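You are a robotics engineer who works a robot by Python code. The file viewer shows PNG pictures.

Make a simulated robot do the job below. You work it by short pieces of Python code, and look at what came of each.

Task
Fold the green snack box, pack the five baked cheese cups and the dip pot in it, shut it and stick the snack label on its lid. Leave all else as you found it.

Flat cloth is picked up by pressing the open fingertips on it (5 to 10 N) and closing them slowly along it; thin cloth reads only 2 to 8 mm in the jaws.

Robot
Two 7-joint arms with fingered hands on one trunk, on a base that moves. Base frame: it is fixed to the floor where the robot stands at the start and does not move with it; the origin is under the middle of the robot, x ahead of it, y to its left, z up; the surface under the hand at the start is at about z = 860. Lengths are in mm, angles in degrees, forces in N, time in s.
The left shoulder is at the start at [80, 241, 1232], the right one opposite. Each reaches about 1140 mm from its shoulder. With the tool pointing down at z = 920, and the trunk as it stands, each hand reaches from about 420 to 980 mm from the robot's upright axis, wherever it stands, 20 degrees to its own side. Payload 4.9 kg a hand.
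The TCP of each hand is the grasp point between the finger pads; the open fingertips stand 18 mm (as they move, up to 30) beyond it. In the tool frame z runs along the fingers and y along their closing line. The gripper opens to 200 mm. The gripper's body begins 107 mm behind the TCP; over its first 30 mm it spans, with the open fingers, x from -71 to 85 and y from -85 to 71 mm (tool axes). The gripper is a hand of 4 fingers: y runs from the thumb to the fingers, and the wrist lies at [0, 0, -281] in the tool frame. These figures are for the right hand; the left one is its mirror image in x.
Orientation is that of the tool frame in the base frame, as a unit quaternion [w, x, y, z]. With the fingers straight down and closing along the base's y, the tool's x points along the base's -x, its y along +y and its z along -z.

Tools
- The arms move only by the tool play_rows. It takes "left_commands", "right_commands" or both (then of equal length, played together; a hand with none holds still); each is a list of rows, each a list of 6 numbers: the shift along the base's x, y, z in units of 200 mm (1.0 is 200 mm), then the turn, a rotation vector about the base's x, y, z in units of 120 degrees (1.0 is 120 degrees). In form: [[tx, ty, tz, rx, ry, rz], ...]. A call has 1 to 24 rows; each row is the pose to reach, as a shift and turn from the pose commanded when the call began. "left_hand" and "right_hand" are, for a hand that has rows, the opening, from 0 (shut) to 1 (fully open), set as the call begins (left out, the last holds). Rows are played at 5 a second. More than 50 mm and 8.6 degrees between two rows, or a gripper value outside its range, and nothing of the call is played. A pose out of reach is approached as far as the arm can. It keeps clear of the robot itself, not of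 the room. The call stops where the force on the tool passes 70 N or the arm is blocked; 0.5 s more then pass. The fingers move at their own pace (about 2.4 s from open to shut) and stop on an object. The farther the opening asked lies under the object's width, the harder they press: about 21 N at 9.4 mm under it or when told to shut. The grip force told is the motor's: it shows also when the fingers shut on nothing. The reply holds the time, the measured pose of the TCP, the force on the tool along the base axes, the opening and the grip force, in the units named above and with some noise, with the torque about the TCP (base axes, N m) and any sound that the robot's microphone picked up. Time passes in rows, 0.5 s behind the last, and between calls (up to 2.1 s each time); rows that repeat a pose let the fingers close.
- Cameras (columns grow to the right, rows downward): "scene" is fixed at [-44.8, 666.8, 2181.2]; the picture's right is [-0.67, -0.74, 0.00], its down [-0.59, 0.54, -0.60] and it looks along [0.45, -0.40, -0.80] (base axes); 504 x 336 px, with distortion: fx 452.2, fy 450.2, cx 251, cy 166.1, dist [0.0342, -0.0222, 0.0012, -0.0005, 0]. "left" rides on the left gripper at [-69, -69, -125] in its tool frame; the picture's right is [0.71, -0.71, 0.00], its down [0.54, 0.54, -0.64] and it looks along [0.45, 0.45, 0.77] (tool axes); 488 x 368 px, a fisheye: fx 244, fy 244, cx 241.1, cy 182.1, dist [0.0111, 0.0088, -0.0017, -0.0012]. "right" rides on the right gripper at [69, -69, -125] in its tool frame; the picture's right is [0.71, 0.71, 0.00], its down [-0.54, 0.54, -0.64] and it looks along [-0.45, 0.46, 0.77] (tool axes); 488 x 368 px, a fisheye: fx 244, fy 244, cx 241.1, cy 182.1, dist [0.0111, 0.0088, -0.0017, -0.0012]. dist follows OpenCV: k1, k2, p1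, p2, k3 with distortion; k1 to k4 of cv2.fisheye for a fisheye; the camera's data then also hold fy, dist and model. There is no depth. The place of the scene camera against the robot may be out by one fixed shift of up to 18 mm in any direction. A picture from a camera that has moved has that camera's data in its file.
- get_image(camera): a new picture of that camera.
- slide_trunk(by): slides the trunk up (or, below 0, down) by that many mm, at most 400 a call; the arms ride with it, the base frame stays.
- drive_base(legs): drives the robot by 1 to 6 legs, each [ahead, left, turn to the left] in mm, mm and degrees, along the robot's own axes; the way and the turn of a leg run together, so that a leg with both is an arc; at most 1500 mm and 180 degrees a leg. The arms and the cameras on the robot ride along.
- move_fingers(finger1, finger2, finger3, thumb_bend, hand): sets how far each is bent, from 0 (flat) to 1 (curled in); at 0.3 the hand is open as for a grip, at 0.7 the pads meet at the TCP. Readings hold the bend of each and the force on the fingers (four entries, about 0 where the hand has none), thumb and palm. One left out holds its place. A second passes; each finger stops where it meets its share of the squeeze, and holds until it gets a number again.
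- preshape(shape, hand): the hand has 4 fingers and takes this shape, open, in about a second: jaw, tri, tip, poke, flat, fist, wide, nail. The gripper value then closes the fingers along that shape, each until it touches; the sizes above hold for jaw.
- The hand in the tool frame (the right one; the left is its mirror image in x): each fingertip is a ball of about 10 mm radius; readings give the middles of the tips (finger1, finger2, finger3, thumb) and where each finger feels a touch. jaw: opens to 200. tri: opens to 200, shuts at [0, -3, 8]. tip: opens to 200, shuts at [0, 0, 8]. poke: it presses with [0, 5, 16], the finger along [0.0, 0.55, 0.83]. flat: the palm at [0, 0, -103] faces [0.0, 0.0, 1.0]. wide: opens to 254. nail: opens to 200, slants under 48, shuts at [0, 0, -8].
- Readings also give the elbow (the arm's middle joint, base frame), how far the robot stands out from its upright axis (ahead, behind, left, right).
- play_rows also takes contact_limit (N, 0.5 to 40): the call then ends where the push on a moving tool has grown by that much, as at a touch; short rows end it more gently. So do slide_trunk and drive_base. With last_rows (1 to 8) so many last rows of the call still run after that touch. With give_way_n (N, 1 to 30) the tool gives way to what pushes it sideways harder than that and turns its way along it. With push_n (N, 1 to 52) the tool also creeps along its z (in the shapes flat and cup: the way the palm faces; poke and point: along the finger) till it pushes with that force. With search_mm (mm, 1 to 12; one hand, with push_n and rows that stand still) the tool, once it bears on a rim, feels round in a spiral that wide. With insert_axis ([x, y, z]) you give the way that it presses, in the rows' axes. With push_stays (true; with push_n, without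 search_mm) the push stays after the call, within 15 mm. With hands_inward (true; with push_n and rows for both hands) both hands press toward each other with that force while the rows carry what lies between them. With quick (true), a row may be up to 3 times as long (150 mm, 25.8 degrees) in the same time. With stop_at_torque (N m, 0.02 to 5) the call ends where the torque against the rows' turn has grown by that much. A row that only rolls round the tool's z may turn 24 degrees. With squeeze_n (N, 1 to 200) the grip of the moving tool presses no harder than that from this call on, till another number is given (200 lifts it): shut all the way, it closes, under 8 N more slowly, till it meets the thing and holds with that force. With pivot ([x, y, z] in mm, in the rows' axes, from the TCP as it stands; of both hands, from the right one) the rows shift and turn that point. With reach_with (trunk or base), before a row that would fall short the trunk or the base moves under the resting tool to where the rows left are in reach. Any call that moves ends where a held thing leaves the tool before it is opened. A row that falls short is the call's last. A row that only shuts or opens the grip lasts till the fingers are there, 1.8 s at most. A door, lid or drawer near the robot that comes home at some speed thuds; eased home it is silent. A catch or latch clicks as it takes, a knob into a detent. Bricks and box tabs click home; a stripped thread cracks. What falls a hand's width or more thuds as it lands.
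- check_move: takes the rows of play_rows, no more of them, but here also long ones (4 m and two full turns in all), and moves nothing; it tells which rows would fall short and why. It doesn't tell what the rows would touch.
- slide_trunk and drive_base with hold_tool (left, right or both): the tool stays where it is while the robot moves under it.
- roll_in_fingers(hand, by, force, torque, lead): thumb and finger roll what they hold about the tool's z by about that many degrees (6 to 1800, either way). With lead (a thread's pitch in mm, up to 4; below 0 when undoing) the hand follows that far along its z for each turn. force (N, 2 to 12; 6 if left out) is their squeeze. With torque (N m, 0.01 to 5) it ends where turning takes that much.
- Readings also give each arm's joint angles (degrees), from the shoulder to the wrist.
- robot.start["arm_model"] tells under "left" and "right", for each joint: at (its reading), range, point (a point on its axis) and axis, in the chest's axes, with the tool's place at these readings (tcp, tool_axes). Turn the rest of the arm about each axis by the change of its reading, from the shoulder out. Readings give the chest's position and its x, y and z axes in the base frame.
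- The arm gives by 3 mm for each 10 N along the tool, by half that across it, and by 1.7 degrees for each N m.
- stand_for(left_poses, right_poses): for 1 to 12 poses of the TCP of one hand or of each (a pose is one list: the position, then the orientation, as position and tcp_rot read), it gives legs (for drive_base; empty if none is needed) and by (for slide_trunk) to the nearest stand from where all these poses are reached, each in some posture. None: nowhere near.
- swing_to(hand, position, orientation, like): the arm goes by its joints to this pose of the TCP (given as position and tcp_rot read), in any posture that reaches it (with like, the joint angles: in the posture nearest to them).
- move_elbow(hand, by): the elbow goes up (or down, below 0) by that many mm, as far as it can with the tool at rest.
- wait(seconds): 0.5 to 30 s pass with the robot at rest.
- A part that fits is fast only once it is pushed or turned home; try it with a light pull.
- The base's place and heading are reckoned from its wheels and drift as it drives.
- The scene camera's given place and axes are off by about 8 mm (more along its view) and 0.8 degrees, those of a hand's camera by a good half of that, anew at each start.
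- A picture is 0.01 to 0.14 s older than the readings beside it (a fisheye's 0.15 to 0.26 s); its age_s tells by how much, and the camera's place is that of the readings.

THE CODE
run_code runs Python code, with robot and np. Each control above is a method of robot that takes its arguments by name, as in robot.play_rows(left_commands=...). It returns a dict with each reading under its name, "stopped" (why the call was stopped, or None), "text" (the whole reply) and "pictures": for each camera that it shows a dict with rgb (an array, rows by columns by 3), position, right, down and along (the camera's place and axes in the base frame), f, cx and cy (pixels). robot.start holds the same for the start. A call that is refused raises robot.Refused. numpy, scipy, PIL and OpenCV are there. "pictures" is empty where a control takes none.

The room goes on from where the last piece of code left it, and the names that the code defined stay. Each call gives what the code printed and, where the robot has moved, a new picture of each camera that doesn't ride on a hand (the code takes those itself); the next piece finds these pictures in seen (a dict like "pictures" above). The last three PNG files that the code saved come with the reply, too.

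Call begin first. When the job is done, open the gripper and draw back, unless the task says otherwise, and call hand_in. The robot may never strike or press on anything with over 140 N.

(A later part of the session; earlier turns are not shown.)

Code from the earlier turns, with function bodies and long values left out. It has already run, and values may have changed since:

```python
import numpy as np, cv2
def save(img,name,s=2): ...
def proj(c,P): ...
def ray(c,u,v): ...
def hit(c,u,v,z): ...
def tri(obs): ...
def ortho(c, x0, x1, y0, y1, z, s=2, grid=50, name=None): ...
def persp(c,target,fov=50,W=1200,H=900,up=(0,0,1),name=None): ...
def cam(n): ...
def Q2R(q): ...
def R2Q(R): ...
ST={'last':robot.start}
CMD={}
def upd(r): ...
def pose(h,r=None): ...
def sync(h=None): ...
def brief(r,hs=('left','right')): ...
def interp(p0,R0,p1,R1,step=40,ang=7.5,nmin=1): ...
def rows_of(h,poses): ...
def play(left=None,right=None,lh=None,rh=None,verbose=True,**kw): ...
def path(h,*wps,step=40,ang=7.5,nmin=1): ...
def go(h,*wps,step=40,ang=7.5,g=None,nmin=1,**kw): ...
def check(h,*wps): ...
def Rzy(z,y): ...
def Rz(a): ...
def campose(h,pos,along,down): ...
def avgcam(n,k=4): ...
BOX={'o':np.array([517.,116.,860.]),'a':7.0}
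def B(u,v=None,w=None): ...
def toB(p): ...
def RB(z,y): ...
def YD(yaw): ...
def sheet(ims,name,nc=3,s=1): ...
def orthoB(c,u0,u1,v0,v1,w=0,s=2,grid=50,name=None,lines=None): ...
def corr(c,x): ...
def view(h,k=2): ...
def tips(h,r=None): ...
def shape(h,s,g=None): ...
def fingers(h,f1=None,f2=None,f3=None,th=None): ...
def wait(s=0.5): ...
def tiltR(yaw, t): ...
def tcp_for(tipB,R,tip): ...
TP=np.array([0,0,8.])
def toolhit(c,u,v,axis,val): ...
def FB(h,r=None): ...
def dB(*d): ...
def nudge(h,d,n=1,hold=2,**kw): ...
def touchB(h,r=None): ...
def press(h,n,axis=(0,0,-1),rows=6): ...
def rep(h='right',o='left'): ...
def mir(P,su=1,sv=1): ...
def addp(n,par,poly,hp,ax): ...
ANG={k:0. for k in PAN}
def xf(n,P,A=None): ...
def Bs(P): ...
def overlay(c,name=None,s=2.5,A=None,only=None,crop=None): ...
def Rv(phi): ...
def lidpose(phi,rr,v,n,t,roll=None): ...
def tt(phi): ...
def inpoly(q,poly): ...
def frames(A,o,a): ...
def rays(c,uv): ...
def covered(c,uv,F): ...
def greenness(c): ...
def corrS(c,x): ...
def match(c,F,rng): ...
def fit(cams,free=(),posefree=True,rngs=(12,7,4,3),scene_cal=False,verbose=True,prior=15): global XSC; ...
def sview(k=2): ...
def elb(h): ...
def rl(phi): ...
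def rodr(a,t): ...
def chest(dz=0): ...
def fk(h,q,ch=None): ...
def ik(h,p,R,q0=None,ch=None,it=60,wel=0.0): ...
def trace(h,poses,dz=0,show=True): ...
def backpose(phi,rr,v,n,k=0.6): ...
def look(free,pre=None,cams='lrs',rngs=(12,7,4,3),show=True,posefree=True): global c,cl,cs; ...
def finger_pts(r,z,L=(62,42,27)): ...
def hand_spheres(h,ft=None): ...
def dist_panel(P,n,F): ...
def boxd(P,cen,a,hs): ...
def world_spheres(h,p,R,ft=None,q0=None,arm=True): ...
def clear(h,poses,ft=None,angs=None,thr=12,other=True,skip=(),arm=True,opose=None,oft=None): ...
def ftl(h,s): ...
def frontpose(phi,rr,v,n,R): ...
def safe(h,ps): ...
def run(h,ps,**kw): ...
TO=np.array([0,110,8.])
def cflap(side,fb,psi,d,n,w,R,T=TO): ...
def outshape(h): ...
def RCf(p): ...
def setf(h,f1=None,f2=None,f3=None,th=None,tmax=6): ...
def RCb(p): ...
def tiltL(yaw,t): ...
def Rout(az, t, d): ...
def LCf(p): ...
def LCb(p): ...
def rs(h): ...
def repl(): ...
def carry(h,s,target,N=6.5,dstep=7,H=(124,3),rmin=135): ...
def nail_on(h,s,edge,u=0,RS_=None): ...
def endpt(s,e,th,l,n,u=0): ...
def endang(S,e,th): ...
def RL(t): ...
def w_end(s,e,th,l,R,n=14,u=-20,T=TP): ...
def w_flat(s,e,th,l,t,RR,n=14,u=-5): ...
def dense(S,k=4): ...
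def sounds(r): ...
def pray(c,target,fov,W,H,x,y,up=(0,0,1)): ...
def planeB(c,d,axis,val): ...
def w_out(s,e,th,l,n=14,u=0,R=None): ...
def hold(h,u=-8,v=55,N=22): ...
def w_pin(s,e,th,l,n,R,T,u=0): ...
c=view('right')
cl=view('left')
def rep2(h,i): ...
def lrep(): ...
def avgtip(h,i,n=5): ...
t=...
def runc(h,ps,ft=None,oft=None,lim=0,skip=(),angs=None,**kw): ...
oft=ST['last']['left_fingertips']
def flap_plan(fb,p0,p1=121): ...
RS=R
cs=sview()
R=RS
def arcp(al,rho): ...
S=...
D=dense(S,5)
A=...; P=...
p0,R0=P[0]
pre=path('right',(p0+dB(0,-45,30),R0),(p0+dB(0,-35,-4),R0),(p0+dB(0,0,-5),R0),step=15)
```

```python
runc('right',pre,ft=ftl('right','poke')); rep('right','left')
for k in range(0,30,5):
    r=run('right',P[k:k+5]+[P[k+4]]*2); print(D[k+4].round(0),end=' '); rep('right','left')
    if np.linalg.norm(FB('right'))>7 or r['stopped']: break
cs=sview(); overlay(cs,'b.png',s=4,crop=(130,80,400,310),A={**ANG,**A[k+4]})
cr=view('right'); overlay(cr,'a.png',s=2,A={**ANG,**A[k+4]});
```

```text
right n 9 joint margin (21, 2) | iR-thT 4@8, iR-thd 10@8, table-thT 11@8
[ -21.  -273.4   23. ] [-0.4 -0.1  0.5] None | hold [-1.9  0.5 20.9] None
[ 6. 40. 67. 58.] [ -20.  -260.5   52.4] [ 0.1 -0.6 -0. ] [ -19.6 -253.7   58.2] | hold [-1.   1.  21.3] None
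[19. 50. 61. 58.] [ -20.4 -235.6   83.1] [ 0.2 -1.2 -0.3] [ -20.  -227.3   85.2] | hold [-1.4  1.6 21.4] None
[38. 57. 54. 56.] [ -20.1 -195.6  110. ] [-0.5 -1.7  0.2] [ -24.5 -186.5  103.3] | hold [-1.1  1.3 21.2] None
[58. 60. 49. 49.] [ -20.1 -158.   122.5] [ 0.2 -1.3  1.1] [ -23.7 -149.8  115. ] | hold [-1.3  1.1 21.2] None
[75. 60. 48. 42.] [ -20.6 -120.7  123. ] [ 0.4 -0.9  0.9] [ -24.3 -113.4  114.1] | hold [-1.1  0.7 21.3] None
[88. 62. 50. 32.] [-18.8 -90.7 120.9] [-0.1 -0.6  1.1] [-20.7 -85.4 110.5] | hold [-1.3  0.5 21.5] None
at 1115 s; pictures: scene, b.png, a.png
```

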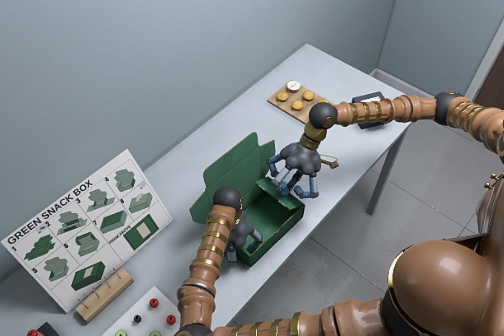

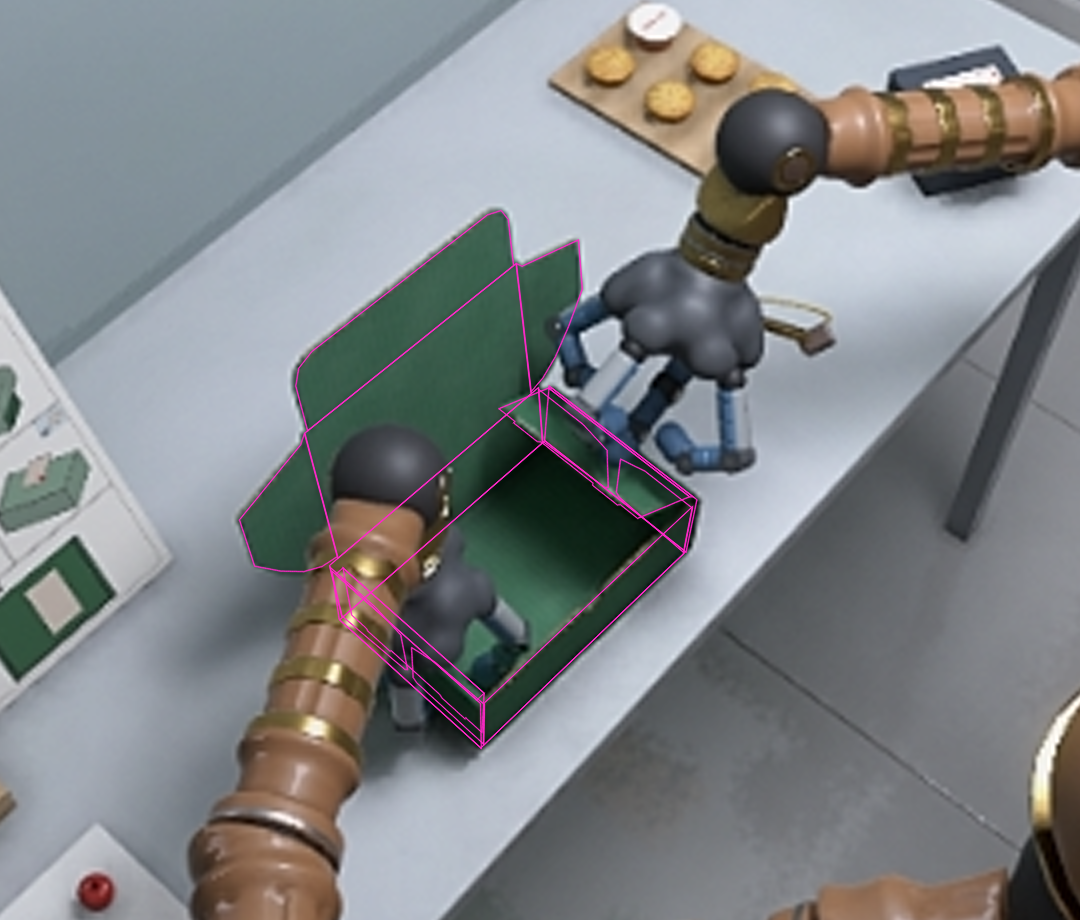

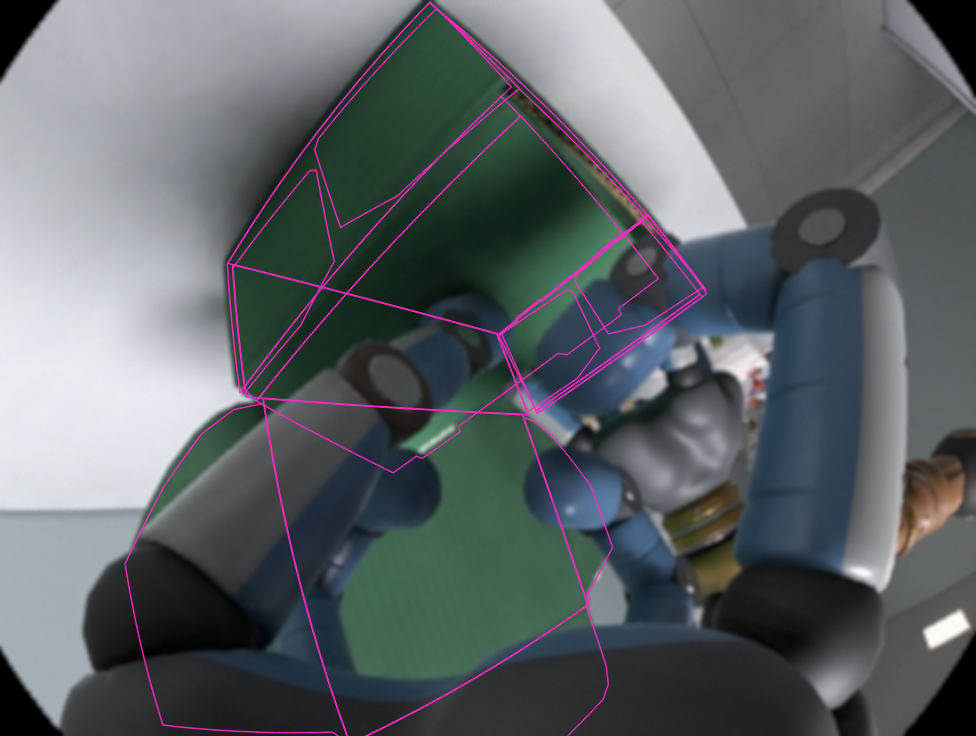

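```python
for k in range(30,46,4):
    seg=P[k:k+4]; r=run('right',seg+[seg[-1]]*2); print(D[k+len(seg)-1].round(0),end=' '); rep('right','left')
    if np.linalg.norm(FB('right'))>7 or r['stopped']: break
cs=sview(); overlay(cs,'b.png',s=4,crop=(130,80,400,310),A={**ANG,**A[-1]})
cr=view('right'); overlay(cr,'a.png',s=2,A={**ANG,**A[-1]});
```

```text
[91. 73. 55. 24.] [-20.6 -74.2 111. ] [ 0.2 -1.1  0.9] [-22.4 -70.6  99.3] | hold [-1.4  0.2 21.5] None
[91. 86. 60. 17.] [-19.9 -64.7 100.9] [-0.2 -0.2  2.1] [-20.7 -60.1  89. ] | hold [-1.2  0.1 21.5] None
[91. 98. 63. 11.] [-19.7 -58.2  87.4] [ 0.3 -0.3  1.6] [-18.3 -57.7  76.6] | hold [-1.3  0.7 21.6] None
[ 91. 108.  66.   8.] [-20.4 -54.7  73.7] [0.3 0.1 1.2] [-20.9 -55.   62.5] | hold [-1.6 -0.2 21.7] None
at 1121 s; pictures: scene, b.png, a.png
```

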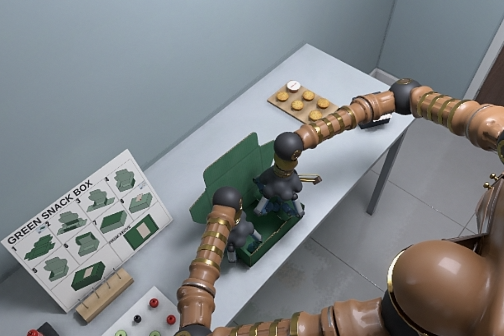

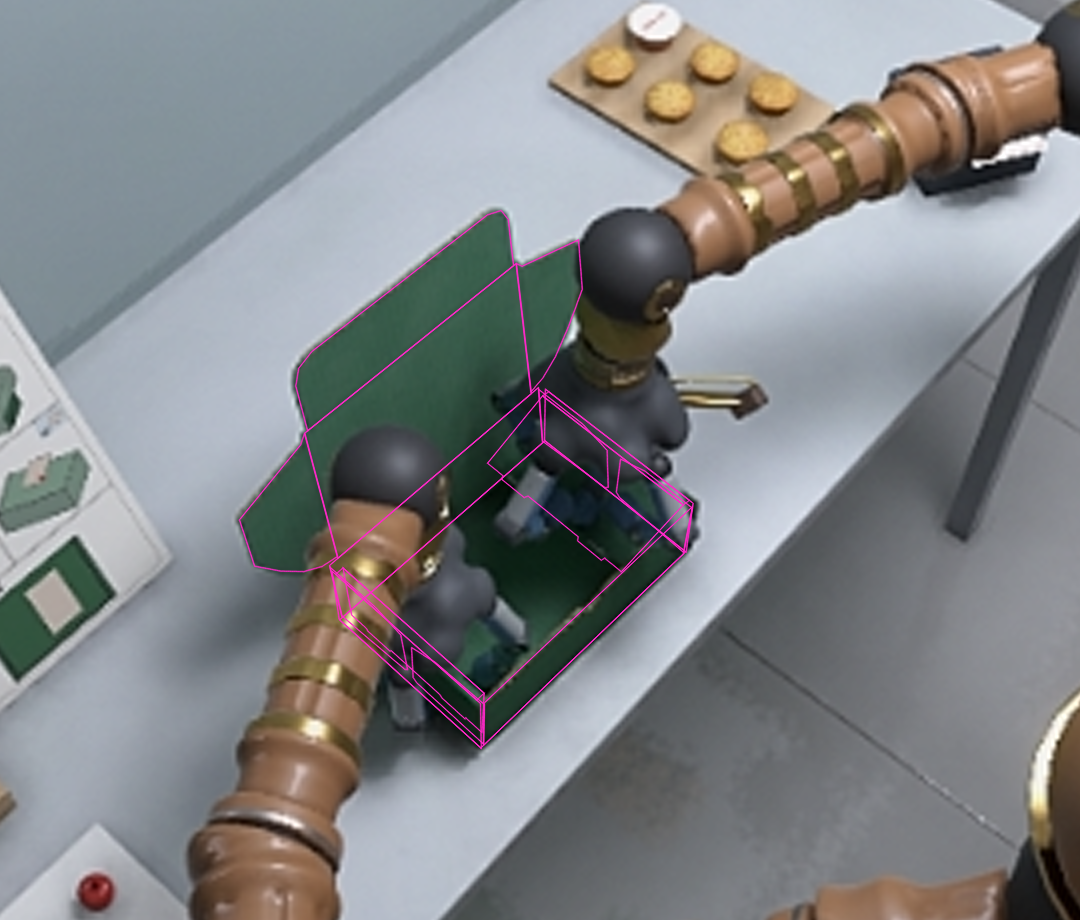

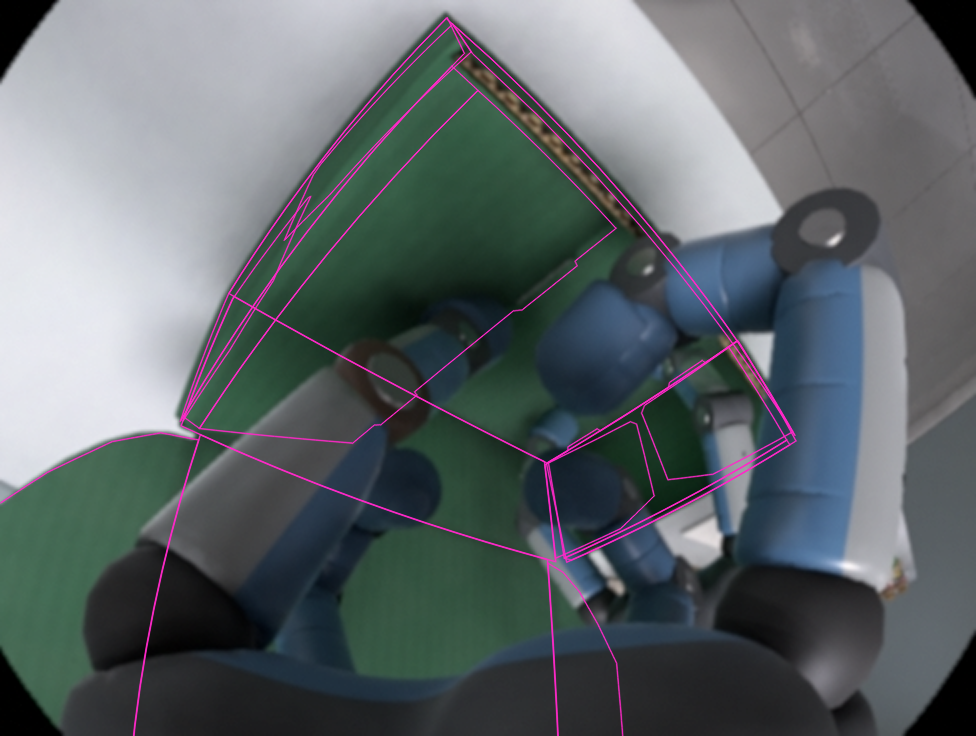

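```python
run('right',P[::-1][1:25:2]); rep('right','left')
p,R=CMD['right']
ps=path('right',(p+dB(0,-25,45),R),(B(-15,-190,215),YD(45)))
run('right',ps); rs('right')
shape('right','jaw'); setf('right',0.3,0.65,0.65,0.3)
look(['eR','iR'],pre={'eR':68,'sR':45,'iR':20},show=True)
```

```text
[ -20.4 -134.1  124. ] [0.1 0.2 0.4] None | hold [-2.5  1.6 21.6] None
right tips [[110.0, -0.0, 8.0], [0.0, 22.0, 8.0], [-22.0, -0.0, 8.0], [0.0, -117.0, 6.0]]
box [498.  163.9 860. ] 4.06 {'eR': np.float64(66.9), 'iR': np.float64(24.0)} med res 0.45 {'front': 53, 'eL': 28, 'base': 71, 'sL': 13, 'iR': 42, 'cfL': 9, 'cbR': 3, 'cfR': 6, 'back': 2, 'eR': 81, 'dR': 52, 'sR': 50, 'dL': 28, 'tuck': 47, 'lid': 1}
at 1133 s; pictures: scene, a.png, b.png
```

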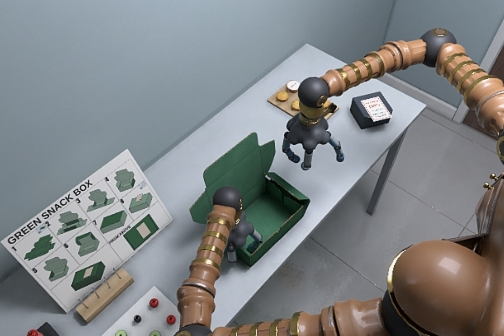

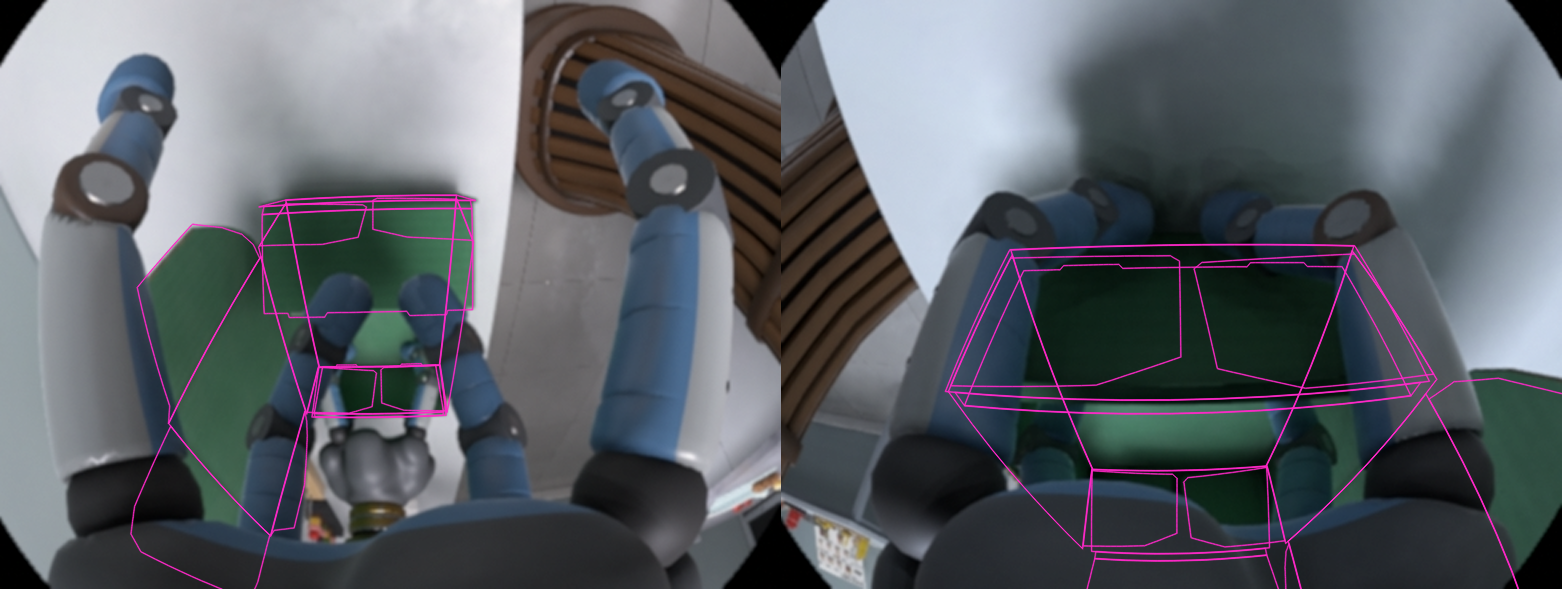

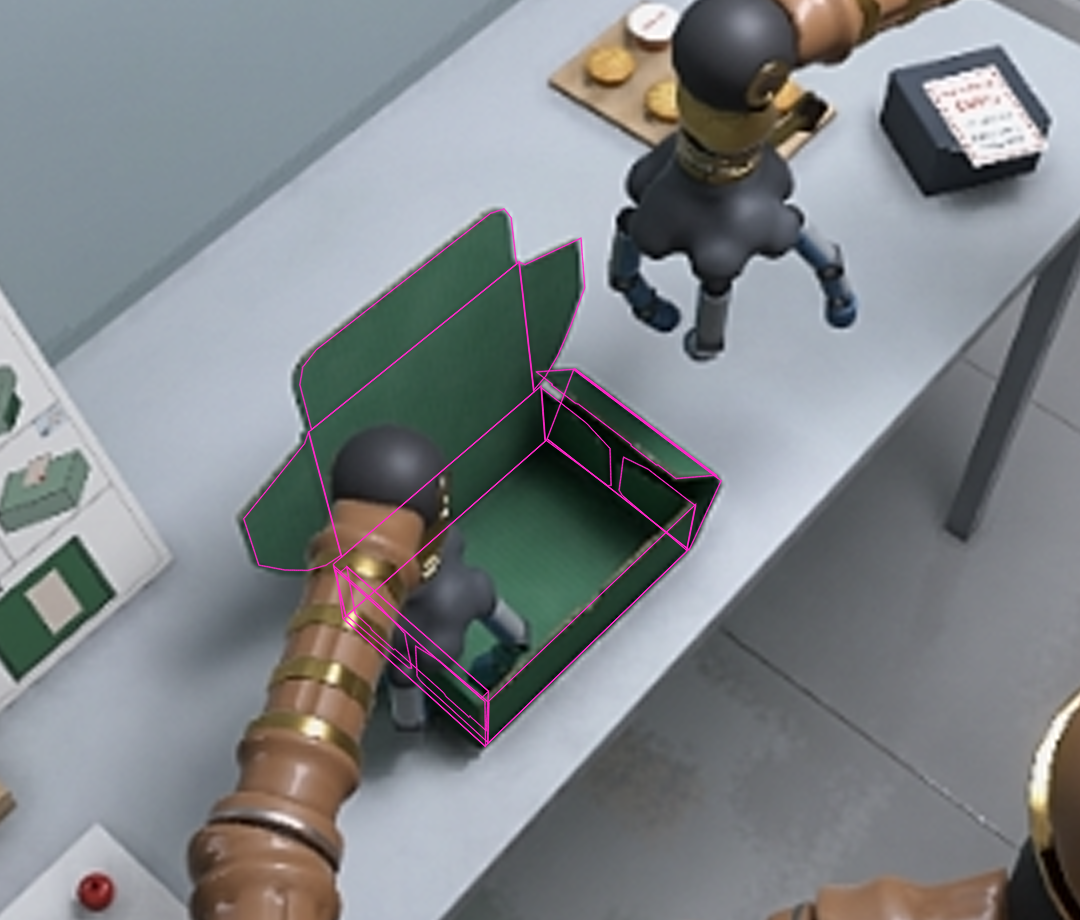

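```python
BOX['o']=np.array([498.5,167.0,860.]); BOX['a']=3.75
setf('right',0.3,0.65,0.65,0.3)
TIr=np.array([-11,11,8.]); Ry=YD(45)
S=[(66,68,52),(78,68,52),(89,70,52),(90,90,58),(90,110,62),(90,130,62),(90,150,61),(90,165,60),(90,174,60)]
D=dense(S,4)
P=[w_pin(-1,e,th,l,13,Ry,TIr,u=-3) for e,th,l in D]; A=[endang('R',e,th) for e,th,l in D]
ftp=[[110,0,8],[0,22,8],[-22,0,8],[0,-110,8]]
clear('right',P,ft=ftp,oft=oft,angs=A)
p0,R0=P[0]; pre=path('right',(p0+dB(0,-20,25),R0),(p0+dB(0,-4,4),R0),step=15)
clear('right',pre,ft=ftp,oft=oft); print([toB(p+R.apply(TIr)).round(0) for p,R in P[::4]])
```

```text
right tips [[110.0, -0.0, 8.0], [0.0, 22.0, 8.0], [-22.0, -0.0, 8.0], [0.0, -117.0, 6.0]]
right n 33 joint margin (28, 0) | iR-f3T -8@32, iR-f2T -8@32, iR-f2d -0@0, iR-f3d -0@0, cbR-f3T 4@32, iR-f2m 5@0, iR-f3m 5@0, cfR-f2T 8@32, eR-f3T 8@32, eR-f2T 8@32, dR-thT 11@12, base-f2T 11@32, base-f3T 11@32, cbR-f3d 11@32, dR-thd 11@14
right n 7 joint margin (24, 0) | iR-f2T 5@6, iR-f3T 5@6, iR-f2d 8@6, iR-f3d 8@6
[array([  -3., -130.,  123.]), array([  -3., -105.,  121.]), array([ -3., -82., 114.]), array([ -3., -66.,  96.]), array([ -3., -61.,  74.]), array([ -3., -68.,  53.]), array([ -3., -82.,  37.]), array([ -3., -96.,  28.]), array([  -3., -105.,   25.])]
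at 1134 s; pictures: scene
```

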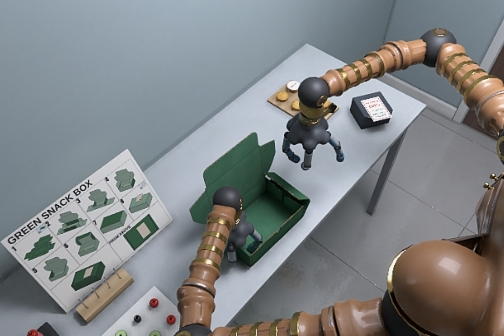

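```python
run('right',pre)
def repin(): 
    T=tips('right'); tb=touchB('right') or [None]*4
    print(((T[1]+T[2])/2).round(1),'F',FB('right').round(1),tb[1],tb[2],'| hold',FB('left').round(1),sounds(ST['last']))
for k in range(0,33,4):
    seg=P[k:k+4]; r=run('right',seg+[seg[-1]]*2); print(D[k+len(seg)-1].round(0),end=' '); repin()
    if np.linalg.norm(FB('right'))>7 or r['stopped']: break
cr=view('right'); overlay(cr,'a.png',s=2,A={**ANG,'eR':90,'sR':90,'iR':90});
```

```text
[75. 68. 52.] [  -1.4 -110.9  123.8] F [-0.2  0.   0.2] None None | hold [-1.3  0.5 21.2] []
[86. 70. 52.] [ -1.8 -87.  115.6] F [ 0.2 -0.4  0.4] [-12.4 -83.4 105.6] None | hold [-1.1  0.1 21.3] []
[90. 85. 56.] [ -0.5 -70.2 102.3] F [0.1 0.1 0.7] [-10.1 -67.   90.5] None | hold [-1.2  0.4 21.3] []
[ 90. 105.  61.] [  1.  -61.1  80.4] F [-0.4  0.   1.3] [-17.4 -66.1  68.3] None | hold [-1.2  0.3 21.4] []
[ 90. 125.  62.] [  0.9 -64.   60.7] F [0.4 0.8 1.5] [-18.9 -70.6  49. ] None | hold [-1.5  0.6 21.8] []
[ 90. 145.  61.] [ -2.3 -77.5  42.1] F [0.2 1.1 1.1] [-20.6 -81.7  30.4] None | hold [-1.5  0.4 21.4] []
[ 90. 161.  60.] [ -3.2 -90.4  31.2] F [0.3 1.2 0.7] None [ 13.5 -97.2  25.2] | hold [-1.4  0.4 21.3] []
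[ 90. 172.  60.] [  -1.3 -102.5   26.4] F [-0.2  1.4  1.2] [ -16.  -110.9   25.1] [  14.6 -110.5   25.7] | hold [-0.9  0.1 21.7] []
[ 90. 174.  60.] [  -2.5 -105.7   26.4] F [0.  1.2 0.7] [ -17.  -115.1   24.6] [  14.1 -114.1   26.3] | hold [-1.8  0.7 21.7] []
at 1151 s; pictures: scene, a.png
```

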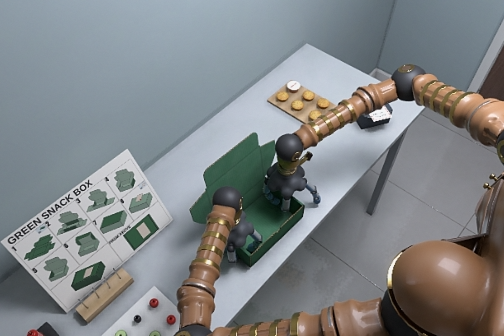

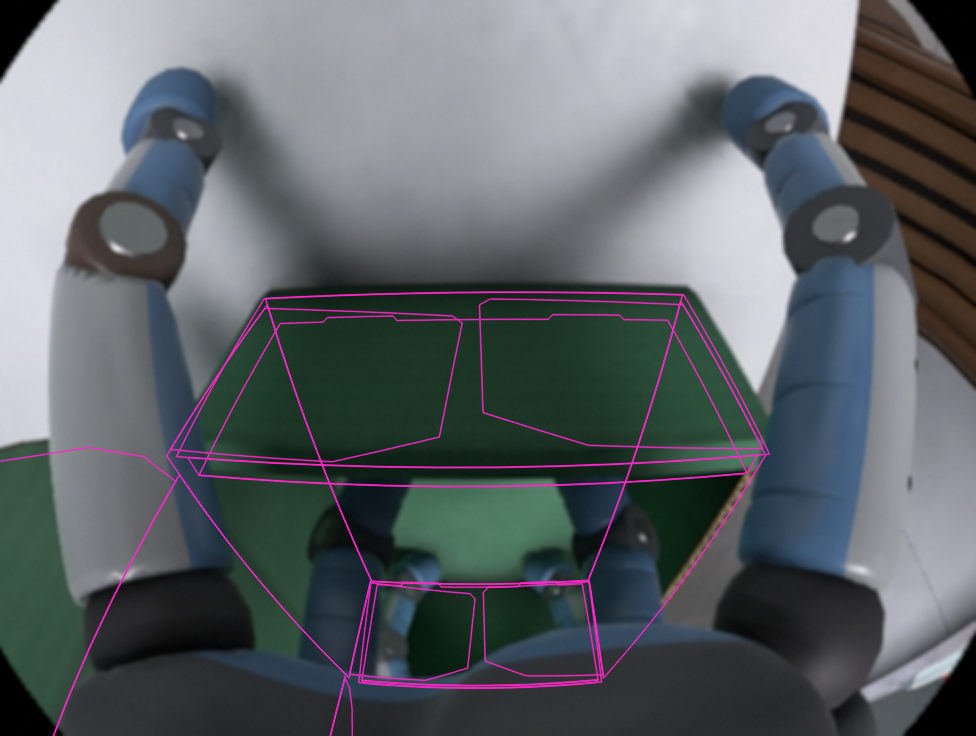

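```python
nudge('right',(-1,-1.5,-3),n=2); repin()
setf('right',f1=0.62,th=0.62); repin(); print(touchB('right'))
r=play(right=[CMD['right']]*8,rh=0,squeeze_n=8,verbose=False); print(sounds(r))
wait(1); print(tips('right').round(1),touchB('right'),FB('right').round(1),ST['last']['right_finger forces'],sounds(ST['last']))
```

```text
[  -1.8 -101.    22.4] F [ 0.1  1.1 -0.1] [ -17.2 -109.4   21.2] [  14.2 -108.2   22.6] | hold [-1.3  0.4 21.7] []
right tips [[30.0, 0.0, 8.0], [-0.0, 22.0, 8.0], [-22.0, -3.0, 8.0], [0.0, -30.0, 8.0]]
[  -1.8 -106.2   22.9] F [-0.4  1.4 -0.1] None [  14.9 -116.1   22. ] | hold [-1.3  0.1 21.7] []
[None, None, array([  14.9, -116.1,   22. ]), None]
[]
[[ -12.8 -133.9   24. ]
 [ -14.1 -109.8   24.2]
 [   9.6 -109.1   24.4]
 [   8.5 -133.6   24.1]] [array([ -13.8, -126.2,   24.3]), array([ -13.1, -117.5,   24.6]), array([  10. , -116.8,   24.6]), array([   8.2, -126.8,   23.8])] [ 0.2 -2.1  0.1] [4.7, 3.6, 4.4, 0.0, 5.8, 0.0] []
at 1160 s; pictures: scene
```

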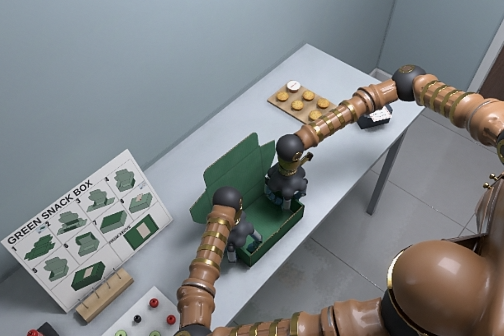

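```python
sync('left'); r=nudge('left',(0,3,8),n=3); rs('left')
p,R=CMD['left']; run('left',path('left',(p+dB(0,0,110),R),step=20),contact_limit=3); print(FB('right').round(1))
oft=ST['last']['right_fingertips']
for nm,d,T,ft in [('th',(0,-1,0),np.array([0,-110,8.]),[[-22,0,8],[0,22,8],[22,0,8],[0,-110,8]]),('f3',(1,0,0),np.array([110,0,8.]),[[-22,0,8],[0,22,8],[110,0,8],[0,-22,8]]),('f2',(0,1,0),TO,ftl('left','out'))]:
    R=Rout(0,3,d); print(nm,end=' '); clear('left',[(tcp_for((-72,-120,100),R,T),R),(tcp_for((-68,-120,86),R,T),R)],ft=ft,oft=oft,skip=('sR','eR','iR','cfR'))
    trace('left',[(tcp_for((-72,-120,100),R,T),R)])
```

```text
!! off by 7.2 left
STOP stopped in row 1 (left hand): the held thing left the tool; the commanded pose is now the measured one
[0.7 0.7 0.4]
th left n 2 joint margin (23, 0) | other-thm 4@0, front-thT 5@1, other-thd 7@0, front-thd 10@1, other-thp 10@1
[  20.   69. -104.  124. -118.   91.  103.] err 0.0 mg 23 elbow [-137.  290.  395.] wrist [-197. -120.  383.]
f3 left n 2 joint margin (-15, 0) | other-f3m 4@0, front-f3T 5@1, other-f3d 7@0, front-f3d 10@1, other-f3p 10@1
[  24.   40.  -88.  124. -138.  115.  172.] err 15.1 mg 0 elbow [-260.  257.  220.] wrist [-197. -120.  382.]
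f2 left n 2 joint margin (-290, 1) | other-f2m 4@0, front-f2T 5@1, other-f2d 7@0, front-f2d 10@1, other-f2p 10@1
[-107.   11.   70.  136. -164.  115.  172.] err 311.3 mg 0 elbow [-519.   57.  128.] wrist [-243.  -68.  412.]
at 1164 s; pictures: scene
```

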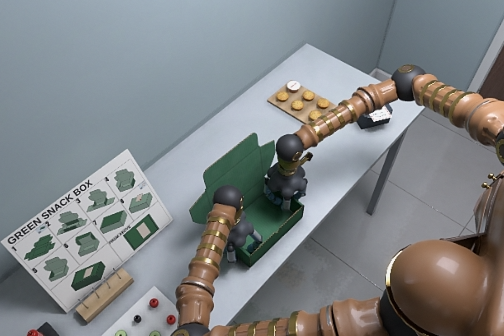

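```python
rs('left'); p,R=CMD['left']; print(tips('left').round(0))
run('left',path('left',(p+dB(0,0,105),R),step=20),contact_limit=3); print(tips('left').round(0))
ps=path('left',(B(-130,100,150),YD(110)),(B(-190,40,140),YD(90))); runc('left',ps)
shape('left','jaw'); setf('left',0.65,0.65,0.65,0.3)
TTH=np.array([0,-110,8.]); fth=[[-22,0,8],[0,22,8],[22,0,8],[0,-110,8]]
R=Rout(0,3,(0,-1,0)); Rq=R
ps=path('left',(tcp_for((-110,-60,115),R,TTH),R),(tcp_for((-105,-120,104),R,TTH),R),(tcp_for((-73,-120,101),R,TTH),R),step=20)
runc('left',ps,ft=fth,skip=('sR',)); rs('left')
t,F=avgtip('left',3,3); print(t,ST['last']['left_bend'],touchB('right'))
cl=view('left'); overlay(cl,'a.png',s=2,A={**ANG,'eR':90,'sR':90,'iR':90});
```

```text
[[-21. 144.  18.]
 [-39.  86.  18.]
 [ 37.  86.  17.]
 [ 19. 144.  17.]]
[[-22. 143. 123.]
 [-41.  85. 123.]
 [ 35.  85. 123.]
 [ 18. 143. 123.]]
left n 7 joint margin (10, 6) | 
left tips [[-23.0, 0.0, 8.0], [1.0, 22.0, 8.0], [23.0, 0.0, 8.0], [-1.0, -116.0, 7.0]]
left n 12 joint margin (10, 0) | iR-thd -7@11, iR-thT -1@11, other-thm 4@11, iR-thm 7@11, other-thd 7@11, front-thT 12@10
Traceback (most recent call last):
  File "code139", line 8, in <module>
    runc('left',ps,ft=fth,skip=('sR',)); rs('left')
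    ~~~~^^^^^^^^^^^^^^^^^^^^^^^^^^^^^^^
  File "code121", line 5, in runc
    if m<lim: raise RuntimeError('clearance %.0f'%m)
              ^^^^^^^^^^^^^^^^^^^^^^^^^^^^^^^^^^^^^^
RuntimeError: clearance -7
at 1176 s; pictures: scene
```

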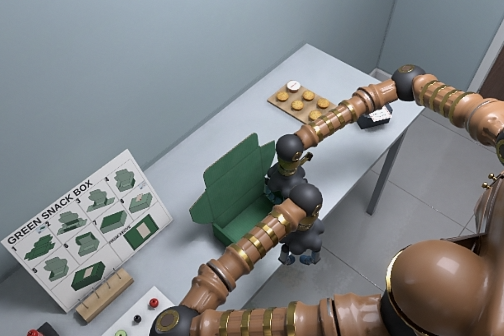

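```python
ANG.update(eR=90,sR=90,iR=90,cfR=90,cbR=90)
TTH=np.array(ST['last']['left_fingertips'][3]); print(TTH)
ps=path('left',(tcp_for((-110,-60,115),R,TTH),R),(tcp_for((-105,-120,104),R,TTH),R),(tcp_for((-73,-120,101),R,TTH),R),step=20)
runc('left',ps,skip=('sR',)); rs('left')
t,F=avgtip('left',3,3); print(t,ST['last']['left_bend'],touchB('right'))
cl=view('left'); overlay(cl,'a.png',s=2);
```

```text
[  -1.  -116.3    6.6]
left n 12 joint margin (10, 0) | other-thm 6@11, eR-thT 8@11, iR-thT 8@11, other-thd 8@11, front-thT 12@10
[ -74.50588013 -122.30077165  101.23873993] [0.65, 0.65, 0.65, 0.3] [array([ -12.2, -124.7,   23.7]), array([ -13.4, -114.6,   23.7]), array([  11.1, -115.5,   24.4]), array([   9.2, -124.9,   24.2])]
at 1182 s; pictures: scene, a.png
```

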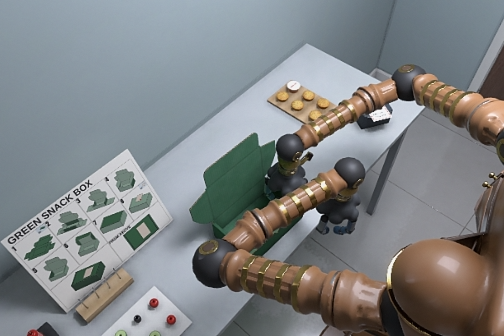

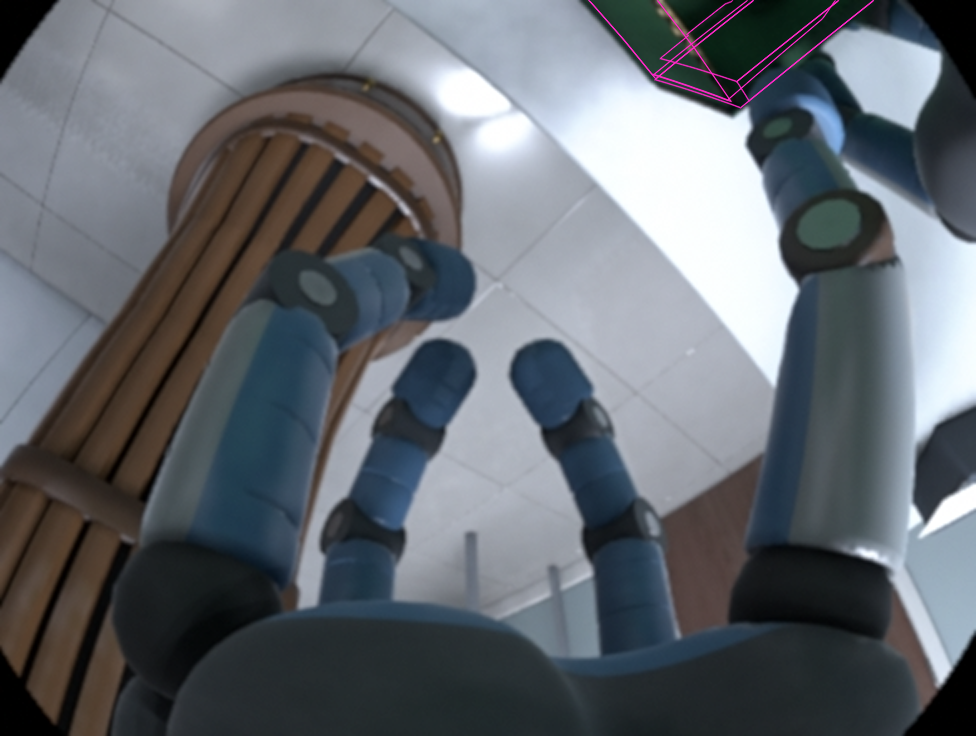

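```python
nudge('left',(-70-t[0],-118.3-t[1],0))
r=nudge('left',(0,0,-14),n=14,hold=0,contact_limit=2); wait(.5); rep2('left',3)
for k in range(12):
    r=nudge('left',(0.4,0,-1.5),n=1,hold=2); rep2('left',3)
    t=tips('left')[3]
    if sounds(r) or FB('left')[2]>24 or t[2]<86: break
```

```text
[ -63.4 -119.6   94. ] F [-0.7  0.2  0.8] touch None | other [-0.2  0.1  0.1] None []
[ -65.  -118.1   92.2] F [-0.2  0.4  1.8] touch [ -65.8 -118.5   83.6] | other [-0.3 -0.   0. ] None []
[ -65.6 -118.5   92.1] F [1.  0.8 4.6] touch [ -64.9 -118.    84.2] | other [-0.2  0.1  0.6] None []
[ -64.1 -118.4   91.9] F [ 0.9 -0.1  5.6] touch [ -64.4 -118.7   83.6] | other [0.3 0.3 0.3] None []
[ -62.5 -117.9   90.3] F [1.3 0.4 5.5] touch [ -61.9 -118.5   82.4] | other [-0.2 -0.2  0.1] None []
[ -61.7 -118.6   89.1] F [0.1 0.6 6.8] touch [ -62.9 -118.8   81.5] | other [ 0.4 -0.1  0.2] None []
[ -59.7 -119.    90.1] F [-0.8  0.3  5.9] touch [ -60.7 -118.6   82.6] | other [-0.1  0.1  0.3] None []
[ -60.7 -119.8   90.6] F [ 3.8 -0.1 10.1] touch [ -60.1 -118.9   83.8] | other [-0.6 -0.   0. ] None []
[ -60.  -118.7   91.6] F [-1.6  0.2  8.5] touch [ -59.7 -118.6   83.3] | other [0.4 0.  0.3] None []
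[ -59.9 -119.2   89.6] F [-0.6 -0.1 12.4] touch [ -59.2 -119.5   82.9] | other [ 0.2 -0.2  0.1] None []
[ -58.8 -119.1   90.3] F [-3.1  0.4 13.2] touch [ -58.1 -119.3   82.7] | other [ 0.7 -0.6 -0.2] None []
!! off by 6.9 left
[ -58.1 -117.8   89.5] F [ 0.7  0.4 14.9] touch [ -57.8 -118.2   82.9] | other [ 0.1 -1.   0.2] None []
[ -57.5 -118.6   87.8] F [ 0.6  0.4 15.8] touch [ -58.1 -118.2   81.1] | other [ 0.5 -0.7  0.2] None ['heard: click, click']
at 1200 s; pictures: scene
```

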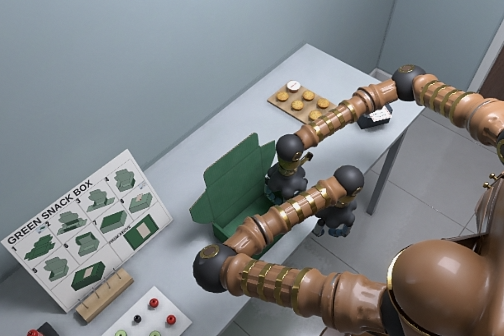

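```python
for k in range(4):
    r=nudge('left',(0.2,0,-1.5),n=1,hold=3); rep2('left',3)
    t=tips('left')[3]
    if FB('left')[2]>23 or t[2]<85: break
```

```text
!! off by 7.0 left
[ -55.5 -119.5   87. ] F [-1.8  1.  16.4] touch [ -56.3 -119.2   81.7] | other [ 1.2 -0.7 -0.1] None []
!! off by 6.1 left
[ -56.8 -119.1   87.4] F [-1.5  0.1 17.3] touch [ -56.4 -120.    81.7] | other [ 1.2 -0.3 -0. ] None []
!! off by 6.7 left
[ -55.2 -119.3   87.9] F [-0.3  0.8 19.4] touch [ -55.2 -119.3   82. ] | other [ 1.2 -0.2  0. ] None []
!! off by 7.8 left
[ -54.9 -119.4   88. ] F [-1.5  0.8 21. ] touch [ -55.5 -119.6   81.4] | other [ 1.6 -0.4 -0. ] None []
at 1205 s; pictures: scene
```

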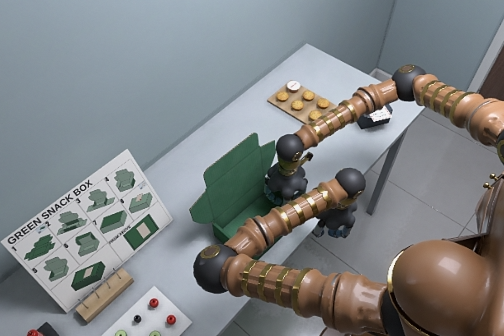

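```python
r=nudge('left',(-10,0,34),n=8); rep2('left',3); rs('left')
for g in [0.16,0.25,0.33]:
    r=play(right=[CMD['right']]*6,rh=g,verbose=False); print(ST['last']['right_finger forces'],touchB('right'),tips('right')[:,1].round(1),sounds(r))
p,R=CMD['left']
ps=path('left',(p+dB(-25,0,10),R),(B(-200,40,170),YD(90)),(B(-120,200,190),YD(100))); runc('left',ps,skip=('sR',))
rs('right'); r=play(right=[CMD['right']]*3,rh=0.28,squeeze_n=200,verbose=False)
p,R=CMD['right']; run('right',path('right',(p+dB(0,0,130),R),step=20),contact_limit=3); print(tips('right').round(0))
```

```text
[ -72.8 -118.1  100.4] F [-0.1 -0.2  0.1] touch None | other [-0.   0.   0.3] None []
[0.0, 0.1, 0.1, 0.0, 0.0, 0.0] None [-140.3 -103.3 -103.  -139.2] []
[0.0, 0.0, 0.0, 0.1, 0.0, 0.0] None [-146.1  -96.7  -97.6 -146.1] []
[0.0, 0.0, 0.0, 0.0, 0.0, 0.0] None [-152.8  -91.5  -92.3 -151.4] []
left n 11 joint margin (7, 5) | 
[[ -29. -149.  153.]
 [ -28.  -96.  153.]
 [  24.  -96.  153.]
 [  24. -148.  153.]]
at 1227 s; pictures: scene
```

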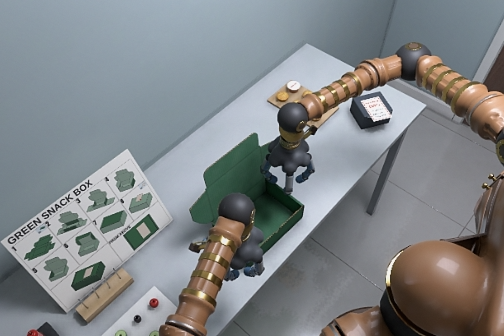

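```python
ps=path('right',(B(-60,-150,190),YD(20)),(B(-75,-130,175),YD(-100))); runc('right',ps)
shape('left','jaw',0.7); 
r=play(right=[CMD['right']]*5,rh=0.7,verbose=False)
ps=path('left',(B(-75,170,175),YD(10))); runc('left',ps)
look(['front','back','lid','dR','dL','tuck'],show=False)
save(c['rgb'],'a.png',2.5); save(cl['rgb'],'b.png',2.5); overlay(cs,'c.png',s=4,crop=(130,80,400,310));
```

```text
right n 21 joint margin (24, 1) | 
left n 12 joint margin (15, 0) | 
box [499.6 166.7 860. ] 3.73 {'front': np.float64(91.0), 'back': np.float64(85.6), 'lid': np.float64(-2.4), 'dR': np.float64(-1.6), 'dL': np.float64(1.5), 'tuck': np.float64(1.7)} med res 0.44 {'front': 87, 'sL': 6, 'eL': 20, 'cbR': 8, 'cfR': 11, 'tuck': 54, 'base': 60, 'cbL': 1, 'dR': 45, 'eR': 66, 'sR': 40, 'cfL': 11, 'dL': 25, 'lid': 2, 'back': 1}
at 1240 s; pictures: scene, a.png, b.png, c.png
```

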